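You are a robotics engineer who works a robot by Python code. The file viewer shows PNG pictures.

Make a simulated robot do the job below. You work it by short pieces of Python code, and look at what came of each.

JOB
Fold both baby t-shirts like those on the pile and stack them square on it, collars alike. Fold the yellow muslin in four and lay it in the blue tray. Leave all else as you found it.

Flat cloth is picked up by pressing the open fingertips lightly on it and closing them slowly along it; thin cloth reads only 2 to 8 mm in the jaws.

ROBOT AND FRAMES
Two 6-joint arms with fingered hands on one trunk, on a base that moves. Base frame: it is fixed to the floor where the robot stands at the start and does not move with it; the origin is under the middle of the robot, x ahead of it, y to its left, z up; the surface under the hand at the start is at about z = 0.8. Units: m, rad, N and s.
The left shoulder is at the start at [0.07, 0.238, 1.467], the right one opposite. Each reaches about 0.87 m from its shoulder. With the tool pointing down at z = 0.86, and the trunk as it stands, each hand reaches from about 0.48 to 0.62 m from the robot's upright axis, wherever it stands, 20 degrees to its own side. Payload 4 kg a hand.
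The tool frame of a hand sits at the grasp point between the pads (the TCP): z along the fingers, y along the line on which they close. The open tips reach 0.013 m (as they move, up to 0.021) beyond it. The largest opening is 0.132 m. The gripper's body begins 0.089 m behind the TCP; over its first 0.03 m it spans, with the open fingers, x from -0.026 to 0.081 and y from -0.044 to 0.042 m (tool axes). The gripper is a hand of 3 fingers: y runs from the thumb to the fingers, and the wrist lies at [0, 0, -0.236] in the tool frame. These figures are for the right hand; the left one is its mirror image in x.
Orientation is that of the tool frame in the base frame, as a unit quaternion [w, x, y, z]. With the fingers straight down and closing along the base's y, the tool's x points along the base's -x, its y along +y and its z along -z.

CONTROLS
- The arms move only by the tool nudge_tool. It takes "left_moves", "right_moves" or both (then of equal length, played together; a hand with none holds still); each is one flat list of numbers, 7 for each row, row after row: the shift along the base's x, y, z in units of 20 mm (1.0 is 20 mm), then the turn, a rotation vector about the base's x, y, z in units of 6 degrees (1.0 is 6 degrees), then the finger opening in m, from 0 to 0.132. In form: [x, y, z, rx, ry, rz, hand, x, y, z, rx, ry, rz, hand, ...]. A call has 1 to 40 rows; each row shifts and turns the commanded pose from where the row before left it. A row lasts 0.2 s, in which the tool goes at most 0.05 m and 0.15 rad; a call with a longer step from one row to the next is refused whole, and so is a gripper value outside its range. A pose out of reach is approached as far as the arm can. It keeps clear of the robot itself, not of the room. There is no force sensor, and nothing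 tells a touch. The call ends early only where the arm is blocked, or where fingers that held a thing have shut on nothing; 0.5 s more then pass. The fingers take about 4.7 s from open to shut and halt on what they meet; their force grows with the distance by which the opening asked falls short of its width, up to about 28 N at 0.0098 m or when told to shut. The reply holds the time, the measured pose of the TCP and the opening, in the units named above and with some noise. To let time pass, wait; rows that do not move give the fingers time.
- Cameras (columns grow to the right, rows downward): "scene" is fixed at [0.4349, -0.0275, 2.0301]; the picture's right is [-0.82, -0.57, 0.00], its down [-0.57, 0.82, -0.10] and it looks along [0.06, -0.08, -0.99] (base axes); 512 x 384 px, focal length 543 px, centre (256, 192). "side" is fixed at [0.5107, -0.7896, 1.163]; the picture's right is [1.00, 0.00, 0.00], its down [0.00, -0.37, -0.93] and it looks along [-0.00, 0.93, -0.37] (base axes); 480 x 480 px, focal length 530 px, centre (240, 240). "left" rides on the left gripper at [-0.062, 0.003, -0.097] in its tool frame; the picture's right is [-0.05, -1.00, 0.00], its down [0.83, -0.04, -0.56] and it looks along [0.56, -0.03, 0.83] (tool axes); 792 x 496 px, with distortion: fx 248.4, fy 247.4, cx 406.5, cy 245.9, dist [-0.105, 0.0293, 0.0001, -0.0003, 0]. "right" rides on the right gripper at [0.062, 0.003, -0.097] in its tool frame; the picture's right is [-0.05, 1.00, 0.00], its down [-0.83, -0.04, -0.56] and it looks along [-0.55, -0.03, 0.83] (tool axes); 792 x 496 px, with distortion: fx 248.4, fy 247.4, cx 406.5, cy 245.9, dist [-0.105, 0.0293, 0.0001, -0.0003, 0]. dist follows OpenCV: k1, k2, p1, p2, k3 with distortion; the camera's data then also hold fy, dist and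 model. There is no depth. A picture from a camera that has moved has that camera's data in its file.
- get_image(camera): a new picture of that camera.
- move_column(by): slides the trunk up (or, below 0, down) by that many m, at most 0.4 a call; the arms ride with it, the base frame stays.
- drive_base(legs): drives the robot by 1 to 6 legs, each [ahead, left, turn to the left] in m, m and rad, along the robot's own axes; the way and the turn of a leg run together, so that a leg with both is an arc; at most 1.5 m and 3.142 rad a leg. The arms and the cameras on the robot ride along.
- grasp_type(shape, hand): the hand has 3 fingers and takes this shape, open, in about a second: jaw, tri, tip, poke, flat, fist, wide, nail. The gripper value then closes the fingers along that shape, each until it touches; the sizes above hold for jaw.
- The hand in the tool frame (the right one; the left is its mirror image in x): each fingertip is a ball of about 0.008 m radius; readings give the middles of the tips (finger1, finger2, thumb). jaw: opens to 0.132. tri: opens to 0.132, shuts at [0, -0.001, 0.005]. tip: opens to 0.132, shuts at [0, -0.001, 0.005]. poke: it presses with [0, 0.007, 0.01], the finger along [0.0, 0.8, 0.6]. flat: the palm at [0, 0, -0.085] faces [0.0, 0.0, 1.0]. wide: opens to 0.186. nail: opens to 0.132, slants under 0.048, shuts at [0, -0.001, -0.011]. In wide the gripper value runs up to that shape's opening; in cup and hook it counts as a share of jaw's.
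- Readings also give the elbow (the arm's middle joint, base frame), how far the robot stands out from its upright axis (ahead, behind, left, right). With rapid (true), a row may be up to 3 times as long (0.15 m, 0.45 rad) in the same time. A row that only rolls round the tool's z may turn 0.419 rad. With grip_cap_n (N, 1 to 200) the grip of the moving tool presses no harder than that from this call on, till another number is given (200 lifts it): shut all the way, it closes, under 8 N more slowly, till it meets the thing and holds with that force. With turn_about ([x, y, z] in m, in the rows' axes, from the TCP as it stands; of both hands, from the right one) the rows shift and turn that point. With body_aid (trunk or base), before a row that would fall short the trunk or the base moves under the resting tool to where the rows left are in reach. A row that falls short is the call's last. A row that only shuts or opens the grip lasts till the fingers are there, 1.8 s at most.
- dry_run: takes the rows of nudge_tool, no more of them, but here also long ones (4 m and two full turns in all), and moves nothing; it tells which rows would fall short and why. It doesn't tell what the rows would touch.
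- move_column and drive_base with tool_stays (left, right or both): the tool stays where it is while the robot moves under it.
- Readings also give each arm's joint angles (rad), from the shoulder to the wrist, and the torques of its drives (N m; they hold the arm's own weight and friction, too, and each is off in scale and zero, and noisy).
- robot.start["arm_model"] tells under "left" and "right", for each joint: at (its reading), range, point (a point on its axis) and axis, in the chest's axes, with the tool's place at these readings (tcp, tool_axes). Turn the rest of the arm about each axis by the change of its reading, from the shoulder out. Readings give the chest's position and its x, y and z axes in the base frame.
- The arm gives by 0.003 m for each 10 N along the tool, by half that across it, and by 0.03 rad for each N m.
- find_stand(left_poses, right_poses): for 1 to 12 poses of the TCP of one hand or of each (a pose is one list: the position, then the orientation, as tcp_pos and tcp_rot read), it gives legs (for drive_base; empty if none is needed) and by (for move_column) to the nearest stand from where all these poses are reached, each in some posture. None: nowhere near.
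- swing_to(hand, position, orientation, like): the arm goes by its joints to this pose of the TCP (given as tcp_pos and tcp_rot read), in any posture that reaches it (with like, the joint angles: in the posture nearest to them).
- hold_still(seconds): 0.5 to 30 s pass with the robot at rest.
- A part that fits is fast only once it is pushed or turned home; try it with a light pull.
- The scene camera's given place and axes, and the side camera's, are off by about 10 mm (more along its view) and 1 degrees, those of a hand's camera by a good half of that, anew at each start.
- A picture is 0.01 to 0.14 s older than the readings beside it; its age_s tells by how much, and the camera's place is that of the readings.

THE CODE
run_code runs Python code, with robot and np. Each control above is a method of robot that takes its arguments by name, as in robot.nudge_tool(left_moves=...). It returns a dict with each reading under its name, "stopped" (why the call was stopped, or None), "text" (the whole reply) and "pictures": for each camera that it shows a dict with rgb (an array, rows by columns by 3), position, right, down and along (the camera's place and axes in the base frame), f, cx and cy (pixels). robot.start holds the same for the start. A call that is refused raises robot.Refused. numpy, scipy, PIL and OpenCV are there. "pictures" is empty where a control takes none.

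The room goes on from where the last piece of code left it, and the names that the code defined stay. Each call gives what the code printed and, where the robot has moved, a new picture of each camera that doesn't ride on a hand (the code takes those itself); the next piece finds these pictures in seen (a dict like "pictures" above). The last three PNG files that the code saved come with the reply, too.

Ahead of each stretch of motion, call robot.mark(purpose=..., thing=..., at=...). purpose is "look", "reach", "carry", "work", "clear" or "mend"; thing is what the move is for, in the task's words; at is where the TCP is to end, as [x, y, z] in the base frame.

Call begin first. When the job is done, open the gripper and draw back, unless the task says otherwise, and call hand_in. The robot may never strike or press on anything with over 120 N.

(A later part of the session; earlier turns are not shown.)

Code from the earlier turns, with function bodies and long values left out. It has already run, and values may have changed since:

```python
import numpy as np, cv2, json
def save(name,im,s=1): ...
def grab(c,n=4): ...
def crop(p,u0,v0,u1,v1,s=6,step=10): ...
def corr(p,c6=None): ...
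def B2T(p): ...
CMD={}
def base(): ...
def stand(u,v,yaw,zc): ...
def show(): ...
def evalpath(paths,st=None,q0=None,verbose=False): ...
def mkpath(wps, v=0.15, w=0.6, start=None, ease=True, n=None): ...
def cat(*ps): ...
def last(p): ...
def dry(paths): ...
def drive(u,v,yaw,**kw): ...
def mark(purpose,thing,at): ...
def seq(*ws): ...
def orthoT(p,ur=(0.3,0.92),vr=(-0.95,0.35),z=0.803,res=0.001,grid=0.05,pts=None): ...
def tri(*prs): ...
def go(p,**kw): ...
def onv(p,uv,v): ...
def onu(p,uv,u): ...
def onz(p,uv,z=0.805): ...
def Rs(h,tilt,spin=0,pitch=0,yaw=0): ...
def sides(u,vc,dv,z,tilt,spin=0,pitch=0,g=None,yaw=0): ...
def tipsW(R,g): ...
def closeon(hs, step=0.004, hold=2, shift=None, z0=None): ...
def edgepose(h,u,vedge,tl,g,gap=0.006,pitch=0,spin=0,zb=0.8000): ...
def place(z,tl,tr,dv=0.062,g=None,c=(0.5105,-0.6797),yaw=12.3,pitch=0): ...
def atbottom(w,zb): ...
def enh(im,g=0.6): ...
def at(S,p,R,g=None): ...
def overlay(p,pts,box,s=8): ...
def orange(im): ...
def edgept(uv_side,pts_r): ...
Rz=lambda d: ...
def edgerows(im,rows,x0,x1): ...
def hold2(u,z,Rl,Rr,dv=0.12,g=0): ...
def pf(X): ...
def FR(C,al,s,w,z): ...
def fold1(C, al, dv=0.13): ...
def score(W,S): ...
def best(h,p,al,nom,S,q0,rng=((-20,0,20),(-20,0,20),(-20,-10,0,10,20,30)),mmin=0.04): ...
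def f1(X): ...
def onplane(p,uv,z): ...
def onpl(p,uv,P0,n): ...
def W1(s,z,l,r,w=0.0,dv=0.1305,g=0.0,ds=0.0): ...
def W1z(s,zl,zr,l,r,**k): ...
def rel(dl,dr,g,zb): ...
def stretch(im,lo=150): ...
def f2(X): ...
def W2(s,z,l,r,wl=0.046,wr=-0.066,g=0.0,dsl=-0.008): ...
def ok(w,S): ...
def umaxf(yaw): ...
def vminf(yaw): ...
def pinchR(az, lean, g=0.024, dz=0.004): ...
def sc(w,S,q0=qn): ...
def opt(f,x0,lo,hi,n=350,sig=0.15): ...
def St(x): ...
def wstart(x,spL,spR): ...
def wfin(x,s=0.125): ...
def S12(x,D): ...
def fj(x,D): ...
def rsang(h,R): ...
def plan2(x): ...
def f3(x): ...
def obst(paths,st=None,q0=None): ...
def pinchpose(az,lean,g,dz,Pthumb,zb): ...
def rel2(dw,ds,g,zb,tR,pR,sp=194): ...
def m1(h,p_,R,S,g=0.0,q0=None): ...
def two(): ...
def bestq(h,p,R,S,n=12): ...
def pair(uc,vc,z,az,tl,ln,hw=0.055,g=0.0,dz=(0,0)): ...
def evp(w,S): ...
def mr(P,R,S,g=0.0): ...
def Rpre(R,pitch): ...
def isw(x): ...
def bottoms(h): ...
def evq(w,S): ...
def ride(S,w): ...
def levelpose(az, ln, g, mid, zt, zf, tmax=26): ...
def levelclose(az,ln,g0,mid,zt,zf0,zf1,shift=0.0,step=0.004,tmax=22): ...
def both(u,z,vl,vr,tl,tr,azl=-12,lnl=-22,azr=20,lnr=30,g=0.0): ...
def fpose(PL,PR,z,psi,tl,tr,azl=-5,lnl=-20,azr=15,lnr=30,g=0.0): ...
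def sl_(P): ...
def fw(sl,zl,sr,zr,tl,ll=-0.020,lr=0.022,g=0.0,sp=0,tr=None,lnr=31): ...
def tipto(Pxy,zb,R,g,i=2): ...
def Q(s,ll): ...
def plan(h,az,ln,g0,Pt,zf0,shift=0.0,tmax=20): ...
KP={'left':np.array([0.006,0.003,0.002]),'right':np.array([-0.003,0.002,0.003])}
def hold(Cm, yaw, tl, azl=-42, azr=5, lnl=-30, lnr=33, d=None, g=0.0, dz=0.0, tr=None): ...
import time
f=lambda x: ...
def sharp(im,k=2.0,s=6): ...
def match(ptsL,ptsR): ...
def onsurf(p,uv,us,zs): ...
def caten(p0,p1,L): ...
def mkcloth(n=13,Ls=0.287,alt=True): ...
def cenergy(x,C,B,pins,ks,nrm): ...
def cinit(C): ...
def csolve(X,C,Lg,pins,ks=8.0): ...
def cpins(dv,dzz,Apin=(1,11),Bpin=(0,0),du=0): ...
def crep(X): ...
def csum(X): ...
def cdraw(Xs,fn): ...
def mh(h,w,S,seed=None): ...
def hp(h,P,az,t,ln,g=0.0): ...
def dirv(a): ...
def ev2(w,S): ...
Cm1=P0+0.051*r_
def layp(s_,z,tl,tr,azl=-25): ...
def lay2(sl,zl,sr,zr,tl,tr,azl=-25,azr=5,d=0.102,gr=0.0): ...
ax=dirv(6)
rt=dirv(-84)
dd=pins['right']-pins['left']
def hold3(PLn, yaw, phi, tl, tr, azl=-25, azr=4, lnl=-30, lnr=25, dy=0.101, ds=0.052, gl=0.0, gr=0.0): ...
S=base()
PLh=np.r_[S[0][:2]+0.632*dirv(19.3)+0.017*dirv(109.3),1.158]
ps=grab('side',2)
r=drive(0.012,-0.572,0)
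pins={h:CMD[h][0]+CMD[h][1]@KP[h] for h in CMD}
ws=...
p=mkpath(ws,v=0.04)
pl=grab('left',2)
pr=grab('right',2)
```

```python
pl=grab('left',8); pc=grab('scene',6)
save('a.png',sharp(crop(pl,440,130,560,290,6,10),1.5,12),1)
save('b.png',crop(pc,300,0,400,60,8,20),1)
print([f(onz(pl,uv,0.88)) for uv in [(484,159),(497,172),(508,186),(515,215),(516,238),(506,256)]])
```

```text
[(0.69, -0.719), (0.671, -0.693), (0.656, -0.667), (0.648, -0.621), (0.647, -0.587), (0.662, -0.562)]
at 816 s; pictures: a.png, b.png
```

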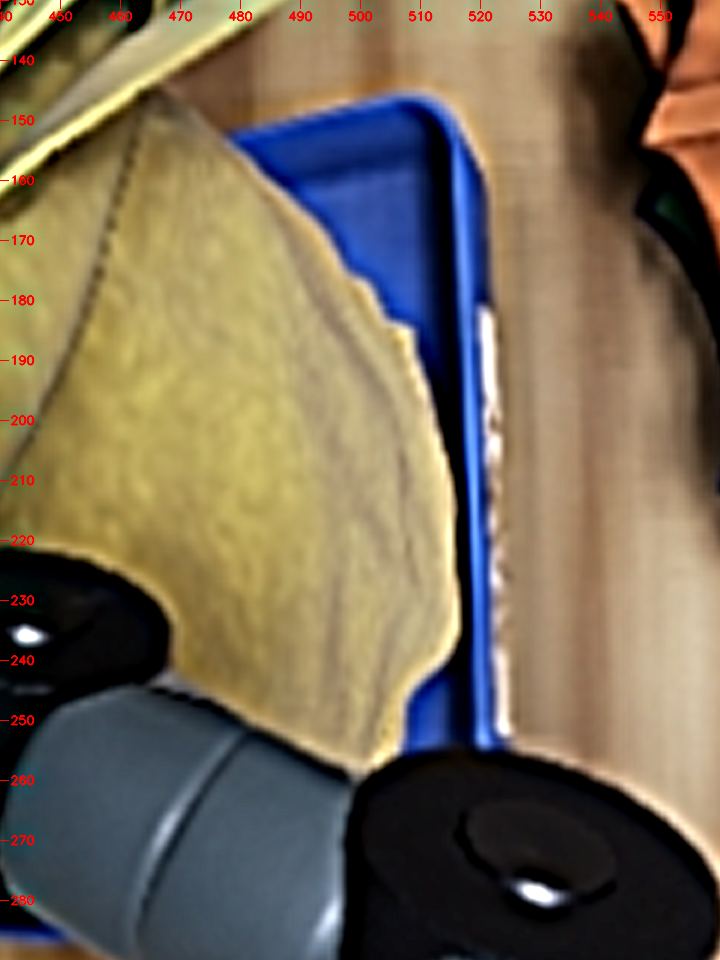

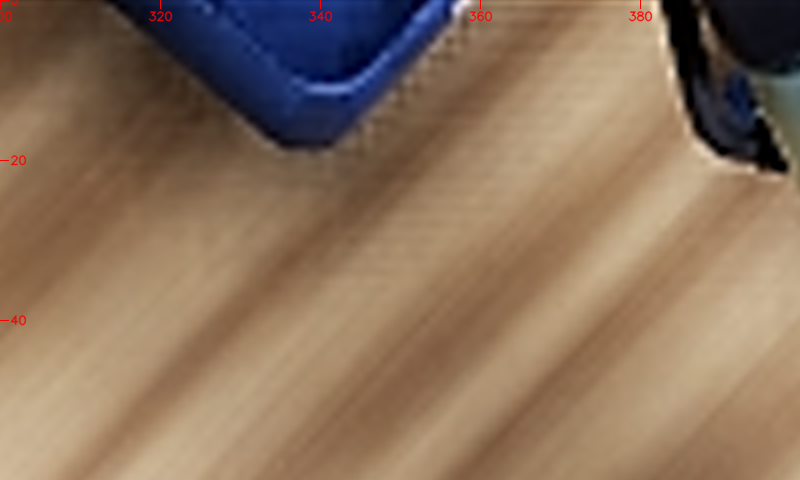

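```python
HK=dict(dy=0.099,ds=0.059)
ws=seq(hold3([0.612,-0.558,1.152],0,90,43,27,azl=-32,lnr=31,dy=0.100,ds=0.056),hold3([0.594,-0.560,1.136],0,90,41,26,azl=-36,lnr=32,**HK),hold3([0.592,-0.560,1.098],0,90,36,23,azl=-40,lnr=32,**HK))
p=mkpath(ws,v=0.035)
mark('carry','yellow muslin',(0.685,-0.63,1.07))
r=go(p)
r=drive(0.102,-0.592,0); print(r['stopped']); show()
time.sleep(0.7)
pl=grab('left',10); pr=grab('right',10)
save('a.png',np.hstack([crop(pl,380,100,620,340,3,20),crop(pr,200,60,440,300,3,20)]),1)
save('b.png',sharp(crop(pl,440,110,560,275,6,10),1.5,12),1)
print({h:np.round(CMD[h][0]+CMD[h][1]@KP[h],4) for h in CMD})
```

```text
rows 16 {'err': np.float64(0.0001), 'marL': np.float64(-0.0), 'marR': np.float64(0.1), 'dq': np.float64(0.03), 'arms': np.float64(0.071), 'wall': np.float64(0.04), 'table': np.float64(0.184)}
None
t 822.0 chest [ 0.104 -0.592  1.319] yaw 0.0 travel [-0.765, 0.175] out [0.62, 0.26, 0.3, 0.3]
left [ 0.6744 -0.5836  1.1008] err [0. 0. 0.] rot err 0.000 w 0.0 tips [[-0.012, -0.0056, 0.0005], [0.0121, 0.0093, 0.0049], [-0.0002, -0.0019, 0.0014]] 
   q [0.607, -0.215, 0.0, 1.696, 0.599, -1.925, -0.108] tau [13.12, -4.6, 0.33, 3.92, 0.42, 0.21, 0.08]
right [ 0.6786 -0.6821  1.0414] err [0. 0. 0.] rot err 0.000 w 0.009 tips [[0.0122, 0.0083, 0.0029], [-0.0128, 0.0079, 0.003], [-0.0002, -0.0063, 0.001]] 
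   q [0.442, -0.101, 0.0, 1.847, 0.45, -1.827, 0.297] tau [12.23, -2.35, -0.34, 5.75, 0.32, 0.33, 0.07]
{'left': array([ 0.6806, -0.5819,  1.0979]), 'right': array([ 0.6806, -0.6807,  1.0394])}
at 822 s; pictures: scene, side, a.png, b.png
```

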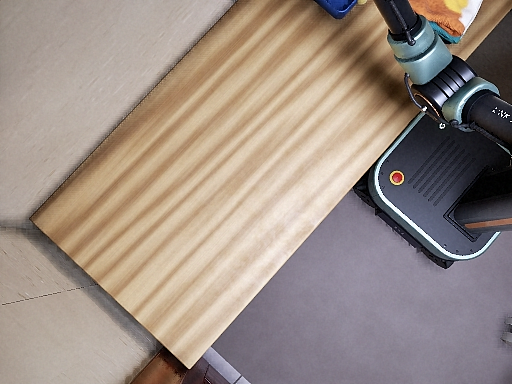

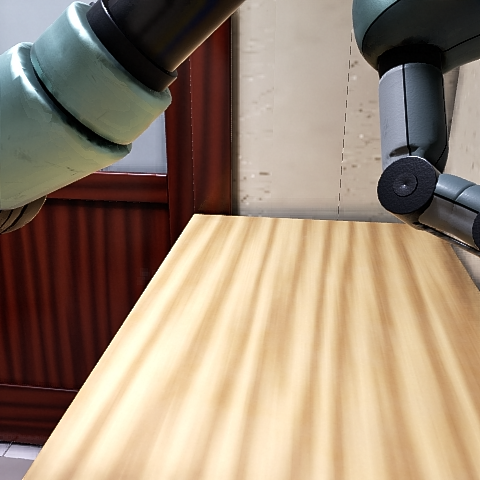

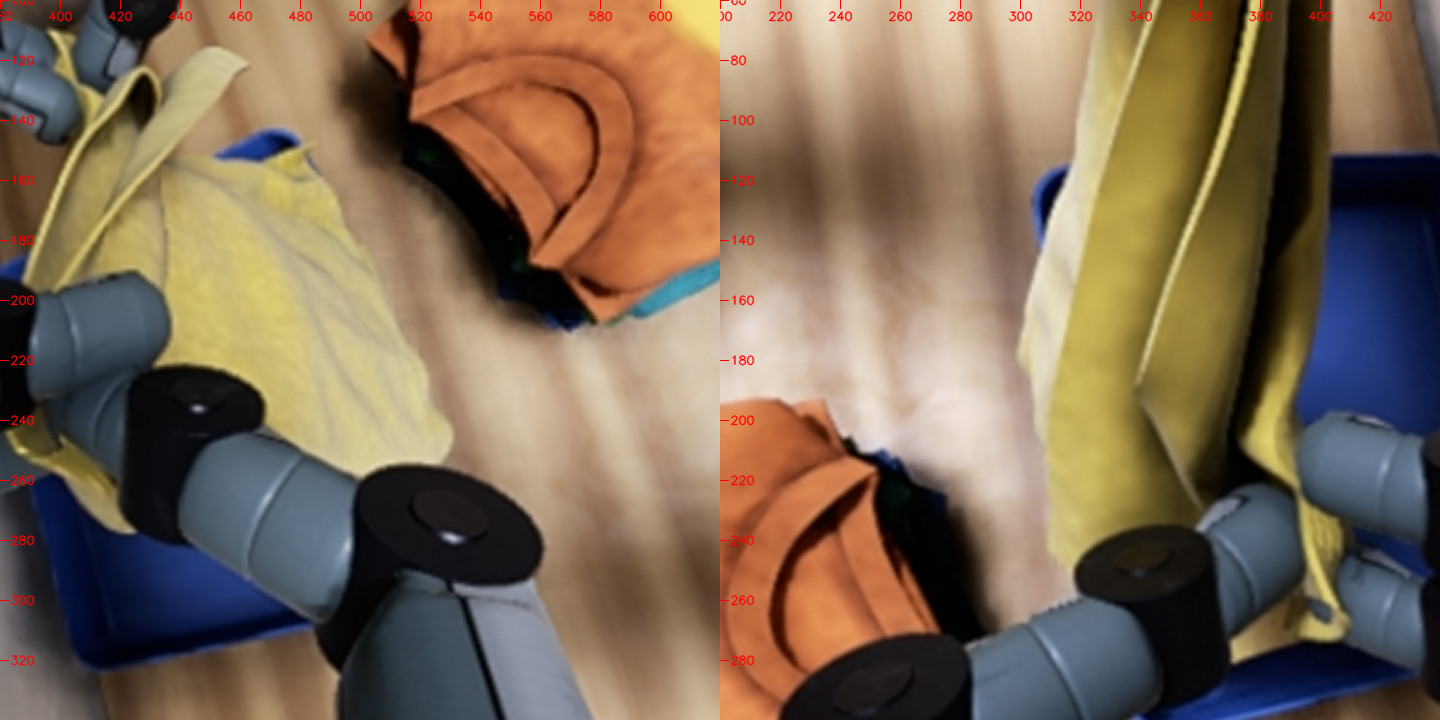

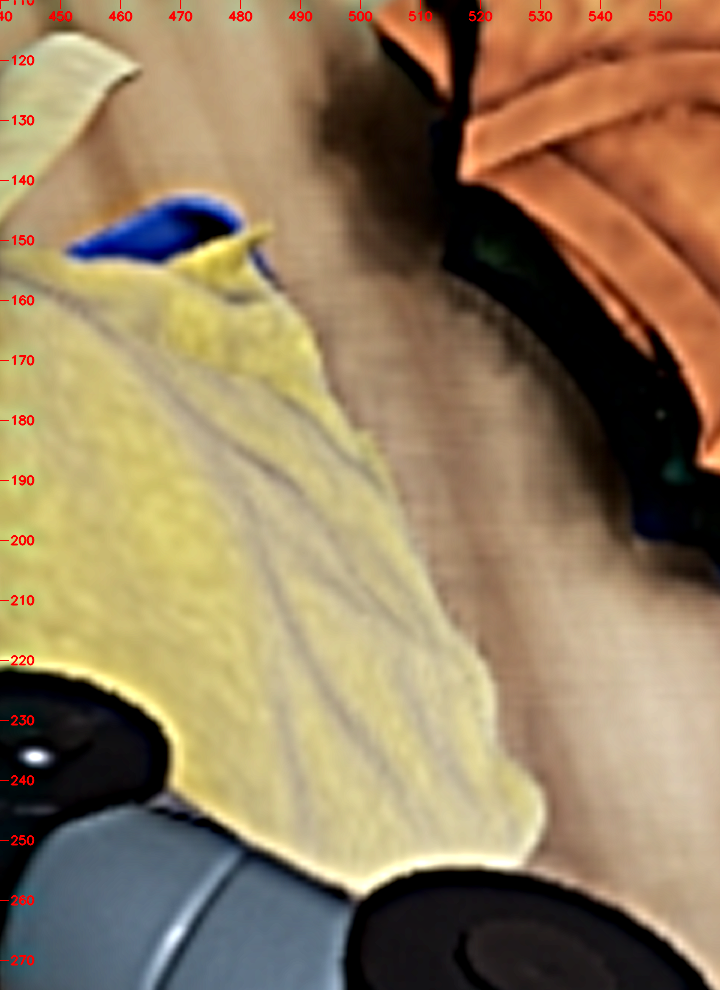

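```python
VL=-0.580
ws=seq(hold3([0.728,VL,1.062],0,100,32,20,azl=-42,lnr=32,**HK),hold3([0.772,VL,1.013],0,105,31,21,azl=-42,lnr=32,**HK),hold3([0.800,VL,0.966],0,108,34,24,azl=-42,lnr=32,**HK))
p=mkpath(ws,v=0.065)
print(obst(p))
mark('work','yellow muslin',(0.80,-0.63,0.94))
r=go(p); show()
time.sleep(0.5)
pl=grab('left',12); pr=grab('right',12)
save('a.png',np.vstack([pl['rgb'],pr['rgb']]),1.5)
save('b.png',sharp(crop(pl,340,0,700,260,3.3,20),1.5,10),1)
save('c.png',sharp(crop(pr,40,40,420,400,2.8,20),1.5,10),1)
```

```text
{'pile': 0.107, 'tray': 0.063}
rows 15 {'err': np.float64(0.0002), 'marL': np.float64(0.05), 'marR': np.float64(0.1), 'dq': np.float64(0.08), 'arms': np.float64(0.072), 'wall': np.float64(0.021), 'table': np.float64(0.146)}
t 825.9 chest [ 0.103 -0.592  1.319] yaw 0.0 travel [-0.765, 0.175] out [0.74, 0.26, 0.3, 0.3]
left [ 0.794  -0.5813  0.9691] err [0.1 0.2 0.1] rot err 0.004 w 0.0 tips [[-0.012, -0.0056, 0.0005], [0.0121, 0.0093, 0.0049], [-0.0002, -0.0019, 0.0014]] 
   q [0.935, -0.113, 0.0, 0.684, 0.672, -1.41, -0.524] tau [17.11, -1.92, -0.18, 4.78, 0.6, 0.08, 0.06]
right [ 0.7794 -0.68    0.9124] err [-0.3  0.4  0.5] rot err 0.001 w 0.0088 tips [[0.0122, 0.0083, 0.0029], [-0.0128, 0.0079, 0.003], [-0.0002, -0.0063, 0.001]] 
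   q [0.593, -0.061, 0.0, 1.157, 0.492, -1.326, 0.059] tau [15.02, -1.71, -0.25, 6.32, 0.35, 0.31, 0.08]
at 826 s; pictures: scene, side, a.png, b.png, c.png
```

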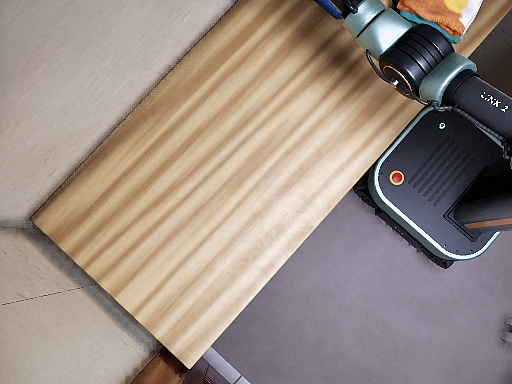

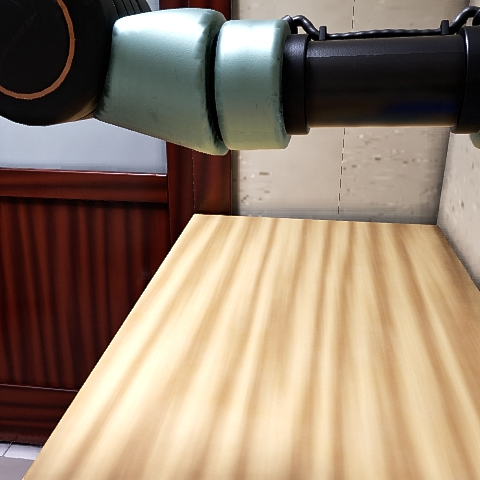

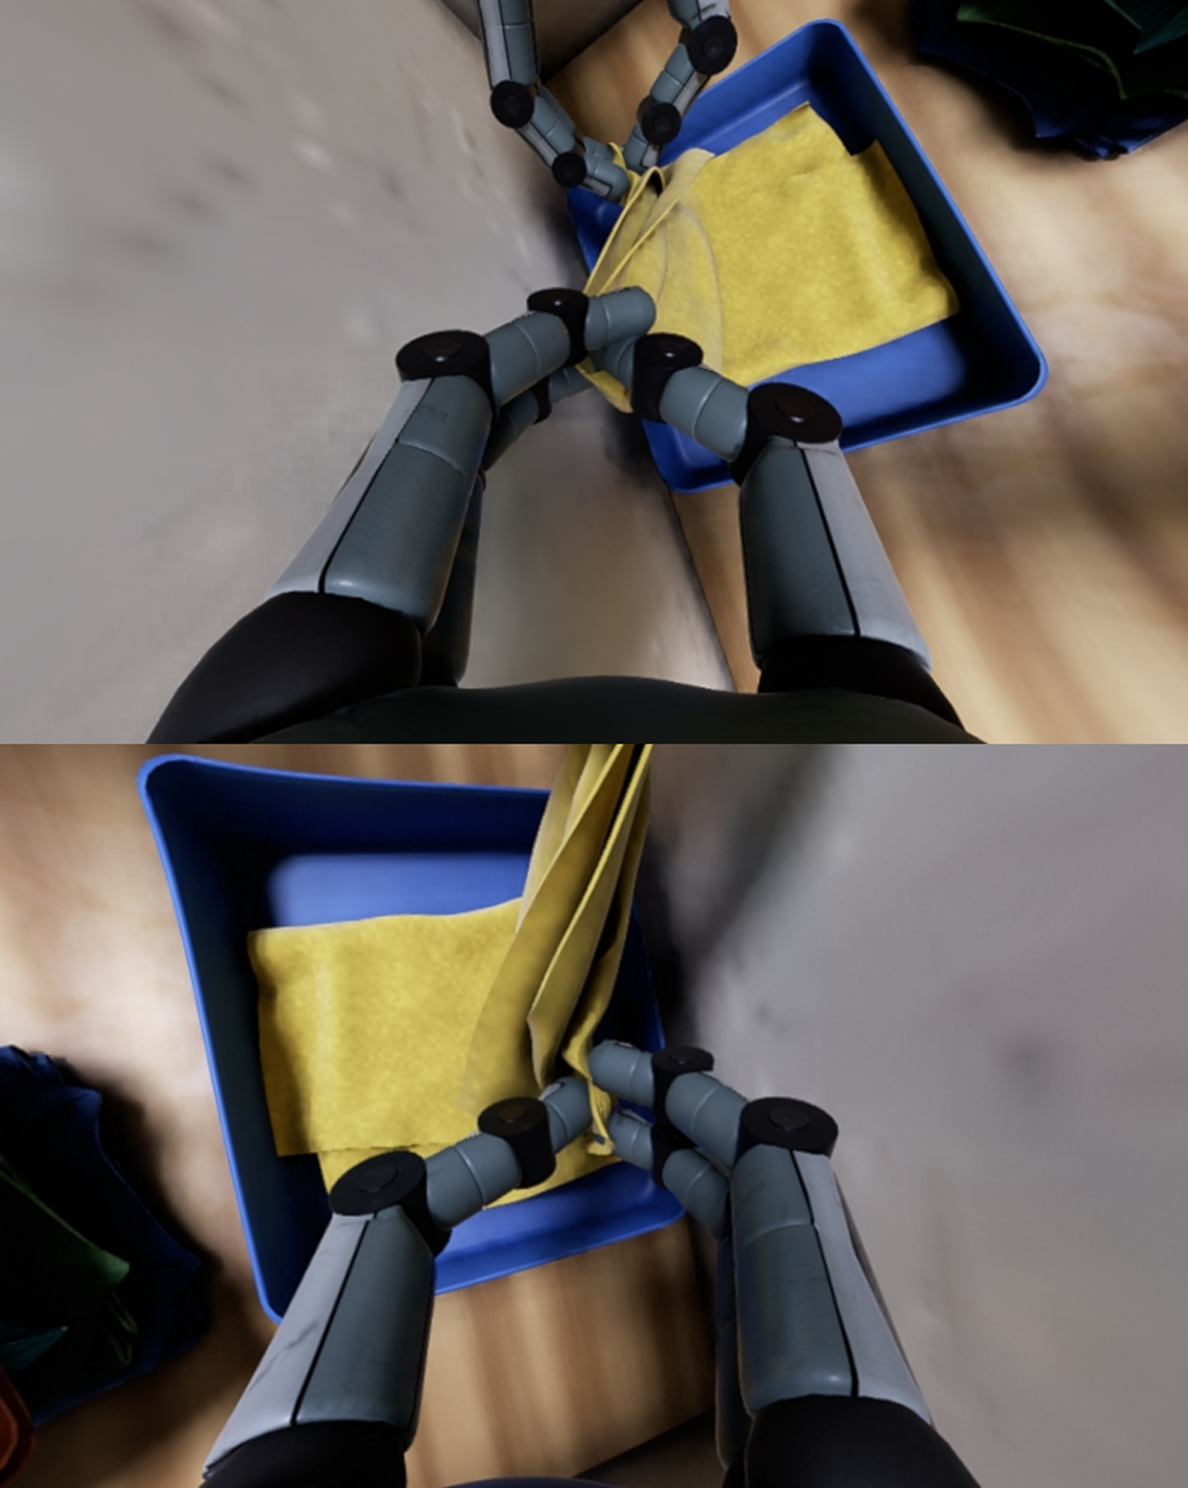

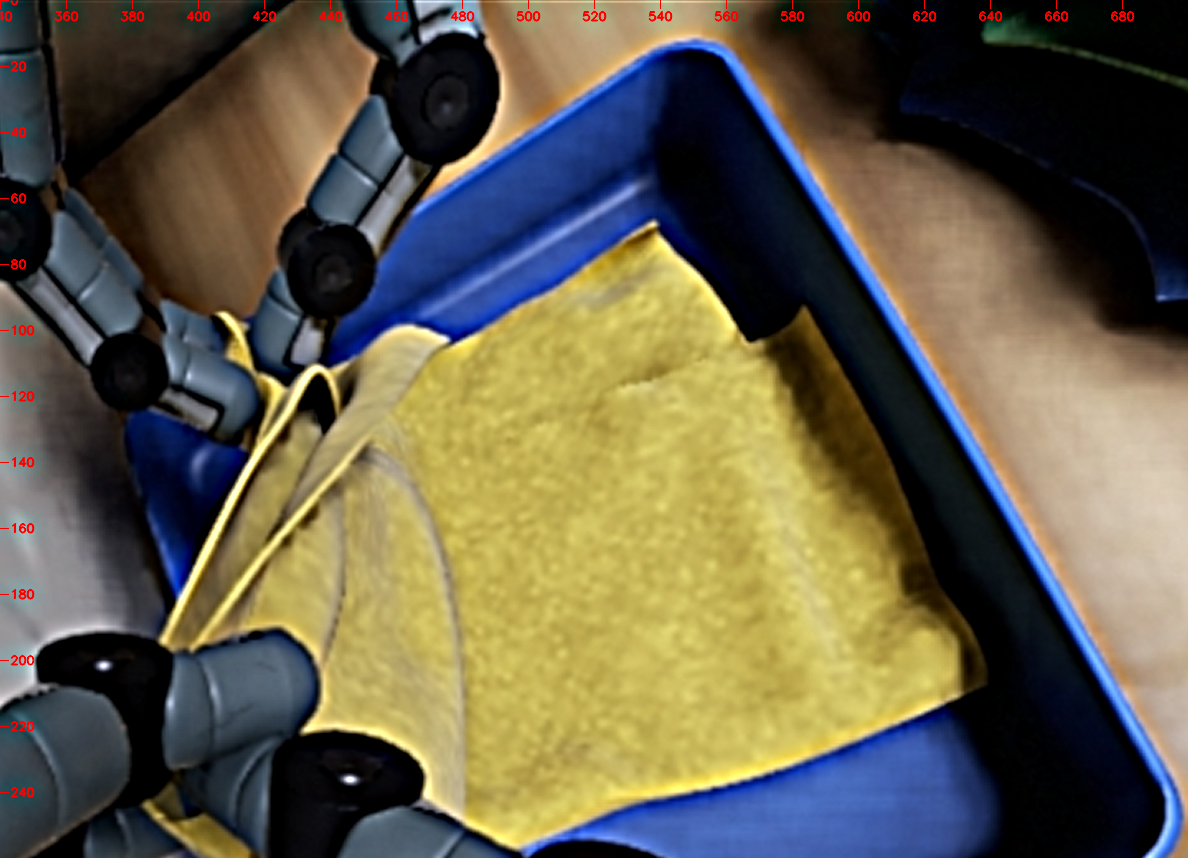

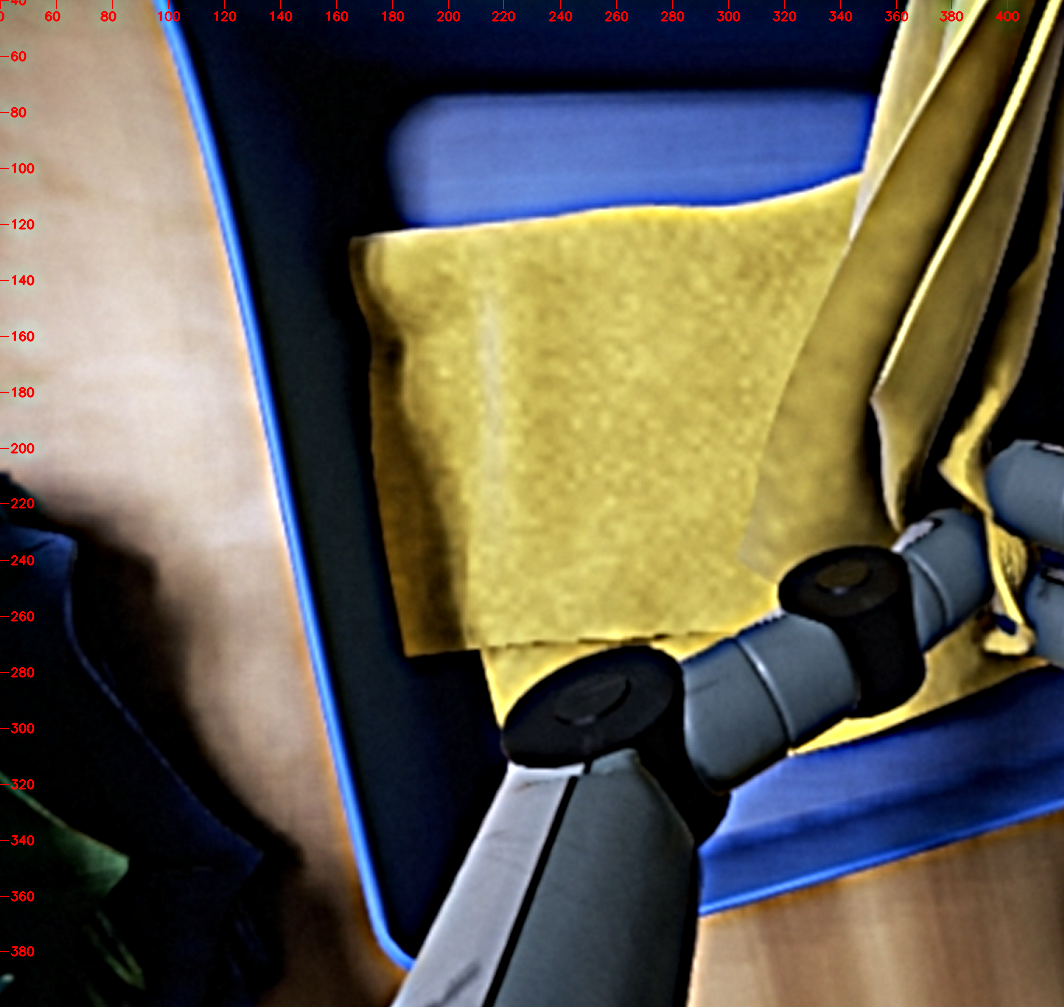

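```python
print('B corner',tri((pl,(584,93)),(pr,(185,274))))
print('crease end',tri((pl,(638,207)),(pr,(166,125))))
print('A corner',f(onz(pl,(538,68),0.809)),'notch',tri((pl,(566,103)),(pr,(212,272))))
print('B edge',[f(onz(pr,uv,0.808)) for uv in [(212,272),(250,269),(290,266)]],[f(onz(pl,uv,0.808)) for uv in [(550,110),(526,118)]])
print('A edge',[f(onz(pl,uv,0.807)) for uv in [(520,78),(500,91),(478,104)]],[f(onz(pr,uv,0.807)) for uv in [(325,309),(370,295),(415,278)]])
print('crease',[f(onz(pr,uv,0.808)) for uv in [(200,121),(260,114),(305,113),(345,102)]])
save('a.png',sharp(orthoT(pl,(0.63,0.87),(-0.77,-0.49),0.807,0.0003,0.02),1.0,12),1)
save('b.png',sharp(orthoT(pr,(0.63,0.87),(-0.77,-0.49),0.807,0.0003,0.02),1.0,12),1)
```

```text
B corner (array([ 0.6515, -0.6726,  0.8206]), array([0., 0.]))
crease end (array([ 0.6549, -0.5613,  0.8125]), array([0.0006, 0.0006]))
A corner (0.669, -0.727) notch (array([ 0.6658, -0.6749,  0.8146]), array([0.0003, 0.0003]))
B edge [(0.664, -0.675), (0.69, -0.678), (0.72, -0.682)] [(0.678, -0.679), (0.7, -0.684)]
A edge [(0.687, -0.729), (0.71, -0.727), (0.735, -0.727)] [(0.739, -0.723), (0.778, -0.721), (0.821, -0.717)]
crease [(0.675, -0.557), (0.719, -0.555), (0.754, -0.557), (0.79, -0.549)]
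at 826 s; pictures: a.png, b.png
```

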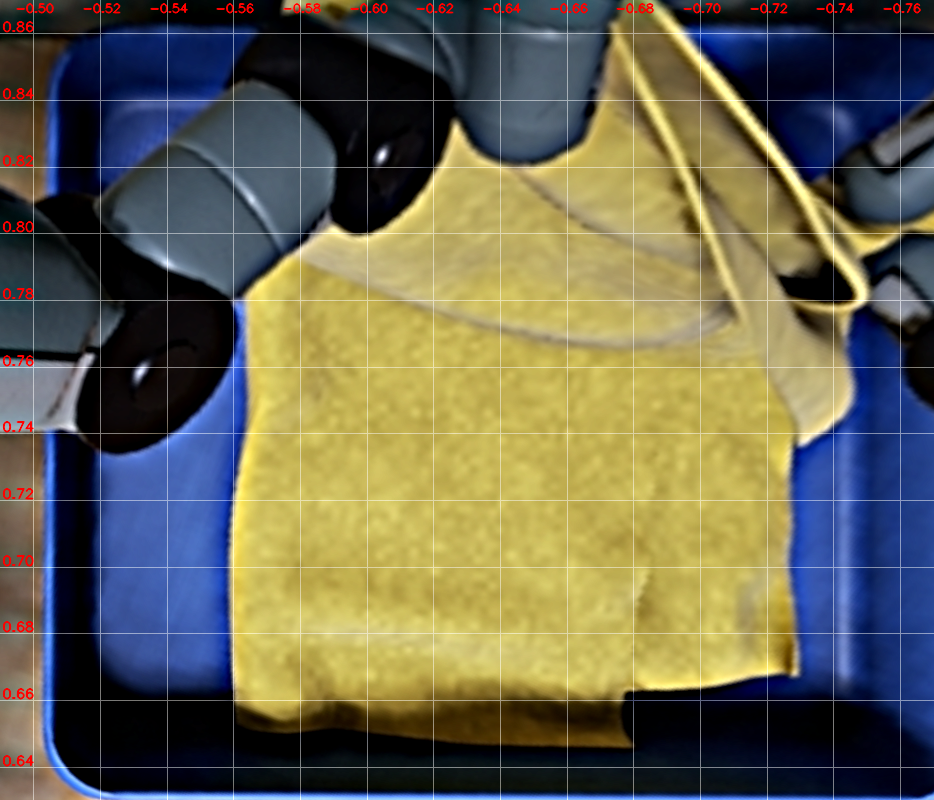

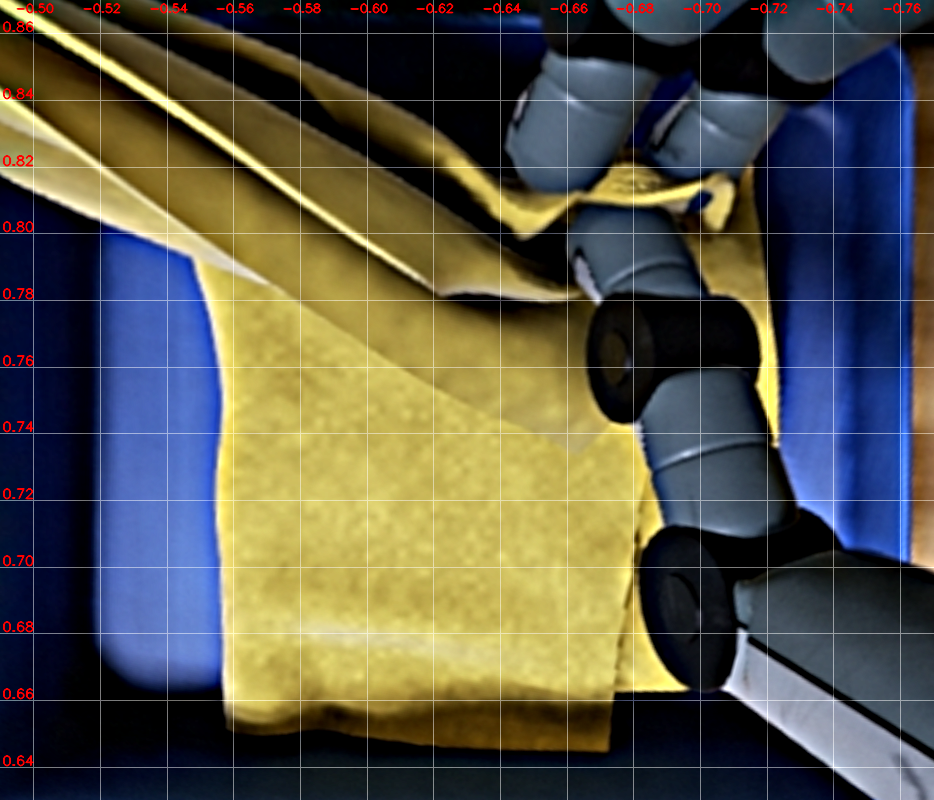

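```python
ws=seq(hold3([0.805,-0.579,1.06],0,100,42,27,azl=-36,lnr=32,**HK),hold3([0.785,-0.575,1.160],0,90,46,30,azl=-28,lnr=32,**HK))
p=mkpath(ws,v=0.10)
print(evalpath(p)[0],obst(p))
mark('mend','yellow muslin',(0.68,-0.27,1.13))
r=go(p)
r=drive(0.03,-0.47,20); print(r['stopped']); show()
time.sleep(2.5)
psA=grab('side',2); pinsA={h:CMD[h][0]+CMD[h][1]@KP[h] for h in CMD}; print(pinsA)
save('a.png',crop(psA,280,0,480,440,2.4,20),1)
th=8; a=dirv(th); r_=dirv(th-90); P0=Cm1-0.051*r_
def lay3(s_,z,phi,tl,tr,azl=-25,lnr=30): return hold3([*(P0+s_*a),z],th,phi,tl,tr,azl=azl,lnr=lnr,**HK)
ws1=seq(lay3(0.222,1.140,90,50,32,-22),lay3(0.256,1.112,90,52,32,-18))
p1=mkpath(ws1,v=0.06)
ws2=seq(lay3(0.250,1.094,90,51,31,-18),lay3(0.224,1.070,88,48,28,-20),lay3(0.188,1.036,86,44,25,-22),lay3(0.135,0.980,82,36,18,-25))
p2=mkpath(ws2,v=0.06,start=last(p1))
p=cat(p1,p2); print(evalpath(p)[0]); print(dry(p))
```

```text
{'err': np.float64(0.0002), 'marL': np.float64(0.1), 'marR': np.float64(0.19), 'dq': np.float64(0.12), 'arms': np.float64(0.072), 'wall': np.float64(0.021), 'table': np.float64(0.155)} {'pile': 0.111, 'tray': 0.07}
rows 11 {'err': np.float64(0.0002), 'marL': np.float64(0.1), 'marR': np.float64(0.19), 'dq': np.float64(0.12), 'arms': np.float64(0.072), 'wall': np.float64(0.021), 'table': np.float64(0.155)}
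None
t 831.3 chest [ 0.031 -0.465  1.319] yaw 20.5 travel [-0.765, 0.175] out [0.72, 0.27, 0.3, 0.3]
left [ 0.6592 -0.2157  1.1621] err [0. 0. 0.] rot err 0.000 w 0.0 tips [[-0.012, -0.0056, 0.0005], [0.0121, 0.0093, 0.0049], [-0.0002, -0.0019, 0.0014]] 
   q [0.775, -0.199, 0.0, 1.532, 0.504, -1.618, 0.038] tau [16.32, -2.76, -0.18, 3.92, 0.6, 0.51, 0.03]
right [ 0.696  -0.3057  1.1027] err [0. 0. 0.] rot err 0.000 w 0.0088 tips [[0.0122, 0.0083, 0.0029], [-0.0119, 0.0075, 0.0033], [-0.0002, -0.0063, 0.001]] 
   q [0.731, -0.105, 0.0, 1.524, 0.41, -1.667, 0.302] tau [16.48, -1.42, -0.26, 5.42, 0.29, 0.55, 0.05]
{'left': array([ 0.66342204, -0.21066436,  1.15976212]), 'right': array([ 0.69774866, -0.30375732,  1.10091524])}
{'err': np.float64(0.0002), 'marL': np.float64(0.11), 'marR': np.float64(0.13), 'dq': np.float64(0.09), 'arms': np.float64(0.054), 'wall': np.float64(0.056), 'table': np.float64(0.162)}
every row is in reach
left fingertips at the last pose, as now bent (base frame): [[0.624, -0.301, 0.986], [0.646, -0.285, 0.978], [0.631, -0.292, 0.981]]
right fingertips at the last pose, as now bent (base frame): [[0.654, -0.377, 0.929], [0.655, -0.398, 0.917], [0.641, -0.387, 0.921]]
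at 833 s; pictures: scene, side, a.png
```

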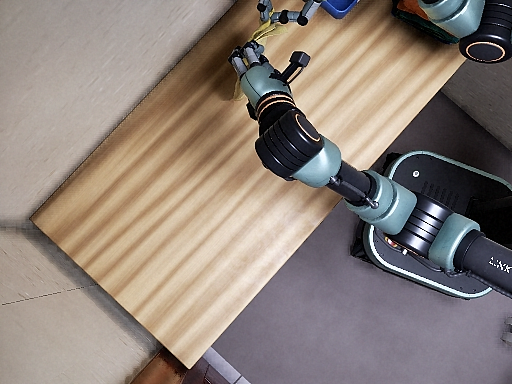

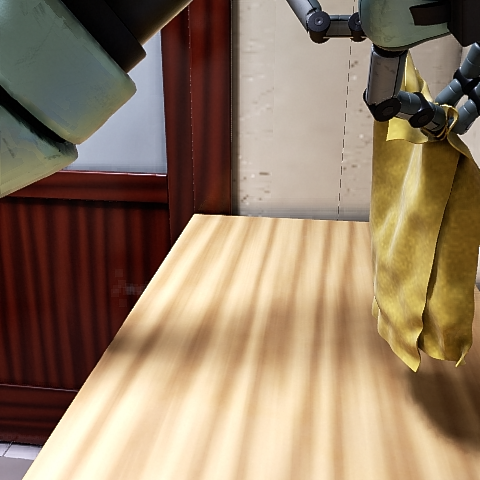

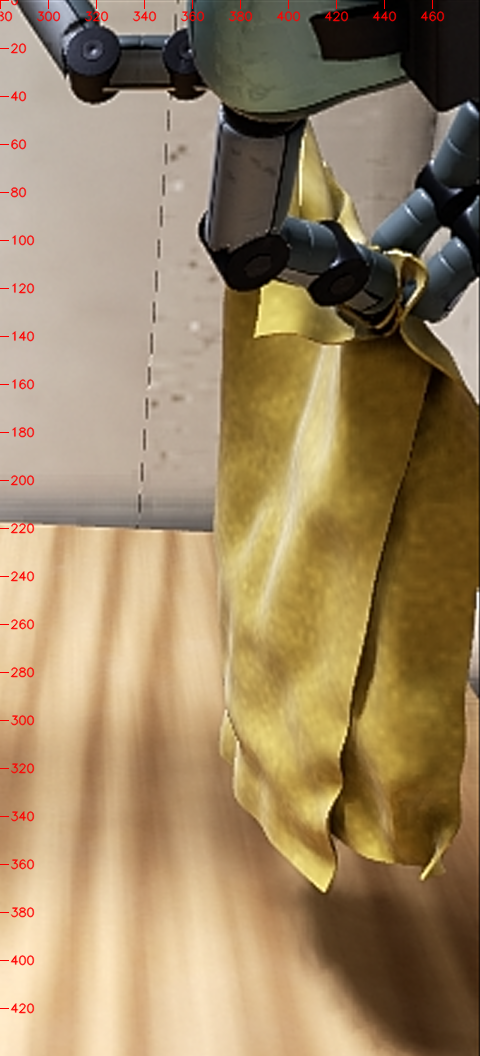

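```python
def hangtri(obs):
    # obs: (picture, uv, left pinch, heading): triangulate in the hands' frame (forward, left, up)
    Mx=np.zeros((3,3)); b=np.zeros(3)
    for p_,uv,Pn,yw in obs:
        o=B2T(corr(p_)['position']); d=onz(p_,uv,0.5)-o; d/=np.linalg.norm(d); Rr=Rz(yw)
        o=Rr.T@(o-np.array(Pn)); d=Rr.T@d; Nn=np.eye(3)-np.outer(d,d); Mx+=Nn; b+=Nn@o
    return np.round(np.linalg.solve(Mx,b),4)
print(Rz(90))
for nm,u1,u2 in (('B',(270,364),(417,372)),('A',(302,354),(456,366))):
    print(nm,hangtri([(psA,u1,[0.5345,-0.2107,1.158],19.3),(psA,u2,pinsA['left'],20.3)]))
mark('mend','yellow muslin',(*(Cm1+0.135*a),0.95))
r=go(p); show()
ps=grab('side',3); pc=grab('scene',8)
save('b.png',sharp(orthoT(pc,(0.62,0.87),(-0.40,-0.12),0.805,0.0004,0.02),1,8),1); save('c.png',crop(ps,280,150,480,480,3,20),1)
```

```text
[[ 2.22044605e-16 -1.00000000e+00  0.00000000e+00]
 [ 1.00000000e+00  2.22044605e-16  0.00000000e+00]
 [ 0.00000000e+00  0.00000000e+00  1.00000000e+00]]
B [ 0.005  -0.1095 -0.2814]
A [ 0.0287 -0.1279 -0.264 ]
rows 30 {'err': np.float64(0.0002), 'marL': np.float64(0.11), 'marR': np.float64(0.13), 'dq': np.float64(0.09), 'arms': np.float64(0.054), 'wall': np.float64(0.056), 'table': np.float64(0.162)}
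t 838.9 chest [ 0.031 -0.466  1.319] yaw 20.5 travel [-0.765, 0.175] out [0.73, 0.27, 0.3, 0.3]
left [ 0.6628 -0.2152  0.9827] err [ 0.7 -0.1 -0.2] rot err 0.003 w 0.0 tips [[-0.012, -0.0056, 0.0005], [0.0121, 0.0093, 0.0049], [-0.0002, -0.0019, 0.0014]] 
   q [0.771, -0.124, 0.0, 1.009, 0.641, -1.454, -0.375] tau [15.93, -3.06, -0.31, 4.76, 0.73, 0.16, 0.01]
right [ 0.6874 -0.3105  0.9239] err [ 0.1 -0.8  0.1] rot err 0.005 w 0.0088 tips [[0.0122, 0.0083, 0.0029], [-0.0119, 0.0075, 0.0033], [-0.0002, -0.0063, 0.001]] 
   q [0.576, -0.119, 0.0, 1.251, 0.326, -1.396, 0.291] tau [15.53, -1.73, -0.31, 6.05, 0.46, 0.31, 0.04]
at 840 s; pictures: scene, side, b.png, c.png
```

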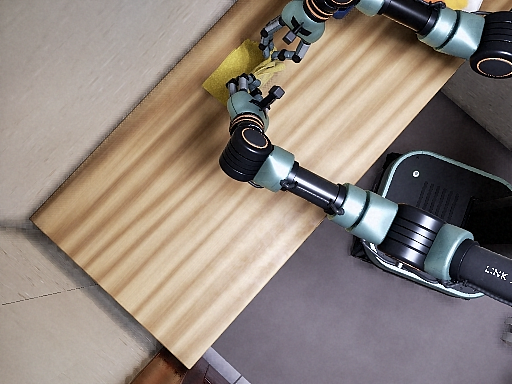

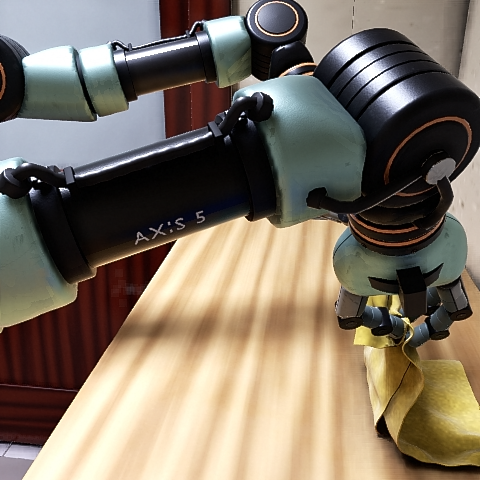

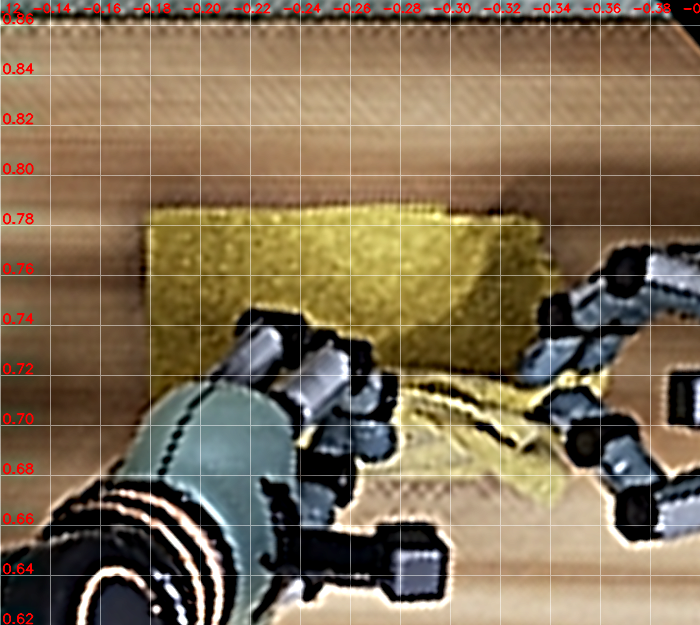

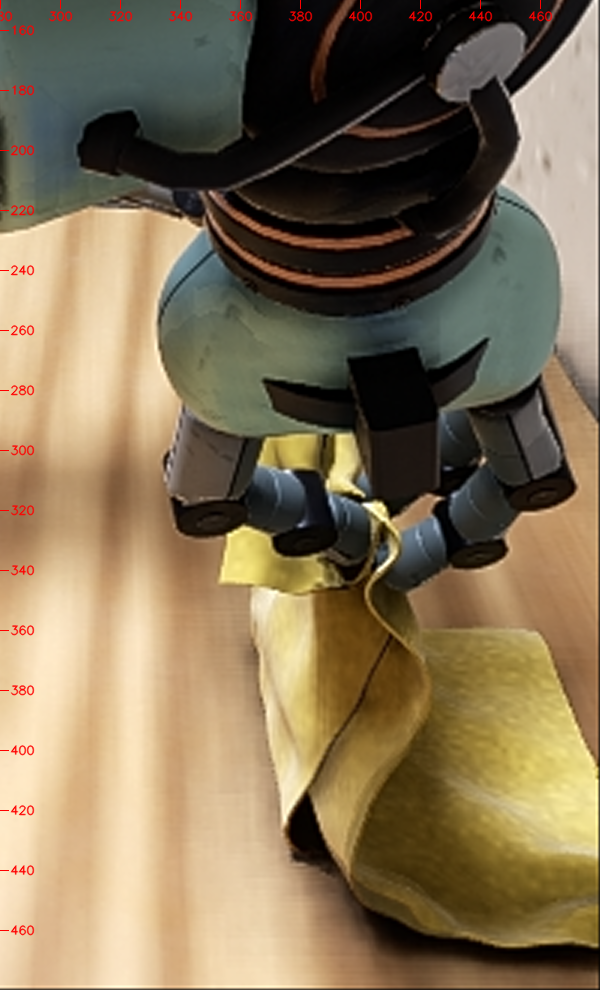

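```python
def lay4(Lp,Rp,tl,tr,lnr,azr=8,gr=0.0): return {'left':hp('left',Lp,-17,tl,-30),'right':hp('right',Rp,azr,tr,lnr,gr)}
wA=lay4([0.600,-0.218,0.912],[0.627,-0.314,0.862],32,10,26)
wB=lay4([0.545,-0.223,0.853],[0.596,-0.319,0.831],25,4,17)
wC=lay4([0.516,-0.225,0.820],[0.582,-0.320,0.818],20,2,11)
for w in (wA,wB,wC): print(np.linalg.norm((w['left'][0]+w['left'][1]@KP['left'])-(w['right'][0]+w['right'][1]@KP['right'])))
S0_=base()
for S2 in (stand(-0.03,-0.445,20,1.319),stand(-0.045,-0.43,20,1.319)):
    print([ev2(w,S2) for w in (wA,wB,wC)])
    w,cl_=plan('right',6,8,0.06,[0.51,-0.335],0.803,tmax=8); print(mh('right',w,S2)[0],mh('right',cl_[-1],S2)[0])
print(ev2(wA,S0_))
print(np.round(wC['right'][0]+tipsW(wC['right'][1],0)-[0,0,0.008],4))
```

```text
0.11155716023635599
0.11090987332063812
0.11569356075426149
[(0.13, 0.17, 0.0001, 0.058, 0.206, 0.108), (0.11, 0.12, 0.0002, 0.06, 0.206, 0.084), (0.1, 0.08, 0.0001, 0.062, 0.206, 0.061)]
-0.029780749981391543 -0.07557198782584736
[(0.12, 0.22, 0.0001, 0.058, 0.217, 0.108), (0.09, 0.16, 0.0002, 0.06, 0.221, 0.084), (0.09, 0.12, 0.0, 0.061, 0.221, 0.061)]
0.023301887988715075 -0.020332797363990105
(0.12, 0.02, 0.0002, 0.058, 0.185, 0.108)
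[[ 0.5873 -0.307   0.8106]
 [ 0.5906 -0.3304  0.806 ]
 [ 0.5721 -0.3211  0.8087]]
at 840 s; pictures: none, as the robot has not moved
```

```python
mark('mend','yellow muslin',(0.55,-0.27,0.82))
r=go(mkpath(seq(wA),v=0.06))
r=drive(-0.06,-0.428,20.3,tool_stays='both'); print(r['stopped'])
r=go(mkpath(seq(wB,wC),v=0.05)); show()
ps=grab('side',8); pc=grab('scene',8); pl=grab('left',6); pr=grab('right',6)
save('a.png',np.hstack([crop(pl,240,0,450,220,3.5,20),crop(pr,300,140,500,360,3.5,20)]),1)
save('b.png',sharp(orthoT(pc,(0.46,0.84),(-0.42,-0.12),0.805,0.0005,0.02),1,8),1); save('c.png',sharp(crop(ps,180,370,480,480,4,20),1,14),1)
```

```text
rows 9 {'err': np.float64(0.0001), 'marL': np.float64(0.12), 'marR': np.float64(0.02), 'dq': np.float64(0.03), 'arms': np.float64(0.058), 'wall': np.float64(0.163), 'table': np.float64(0.108)}
None
rows 14 {'err': np.float64(0.0002), 'marL': np.float64(0.1), 'marR': np.float64(0.16), 'dq': np.float64(0.03), 'arms': np.float64(0.058), 'wall': np.float64(0.217), 'table': np.float64(0.061)}
t 848.4 chest [-0.056 -0.426  1.319] yaw 20.2 travel [-0.765, 0.175] out [0.69, 0.24, 0.3, 0.3]
left [ 0.5105 -0.2285  0.8245] err [-0.8  0.1  0.8] rot err 0.004 w 0.0 tips [[-0.012, -0.0056, 0.0005], [0.0121, 0.0093, 0.0049], [-0.0002, -0.0019, 0.0014]] 
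   q [0.737, -0.188, 0.0, 0.637, 0.494, -1.342, -0.539] tau [14.93, -4.26, -0.08, 4.29, 0.42, -0.15, 0.13]
right [ 0.5806 -0.32    0.8212] err [-0.4  0.7  0.3] rot err 0.003 w 0.0088 tips [[0.0122, 0.0083, 0.0029], [-0.0119, 0.0075, 0.0033], [-0.0002, -0.0063, 0.001]] 
   q [0.737, -0.133, 0.0, 0.77, 0.073, -1.415, 0.291] tau [16.76, -1.37, -0.17, 6.0, 0.18, 0.14, 0.04]
at 848 s; pictures: scene, side, a.png, b.png, c.png
```

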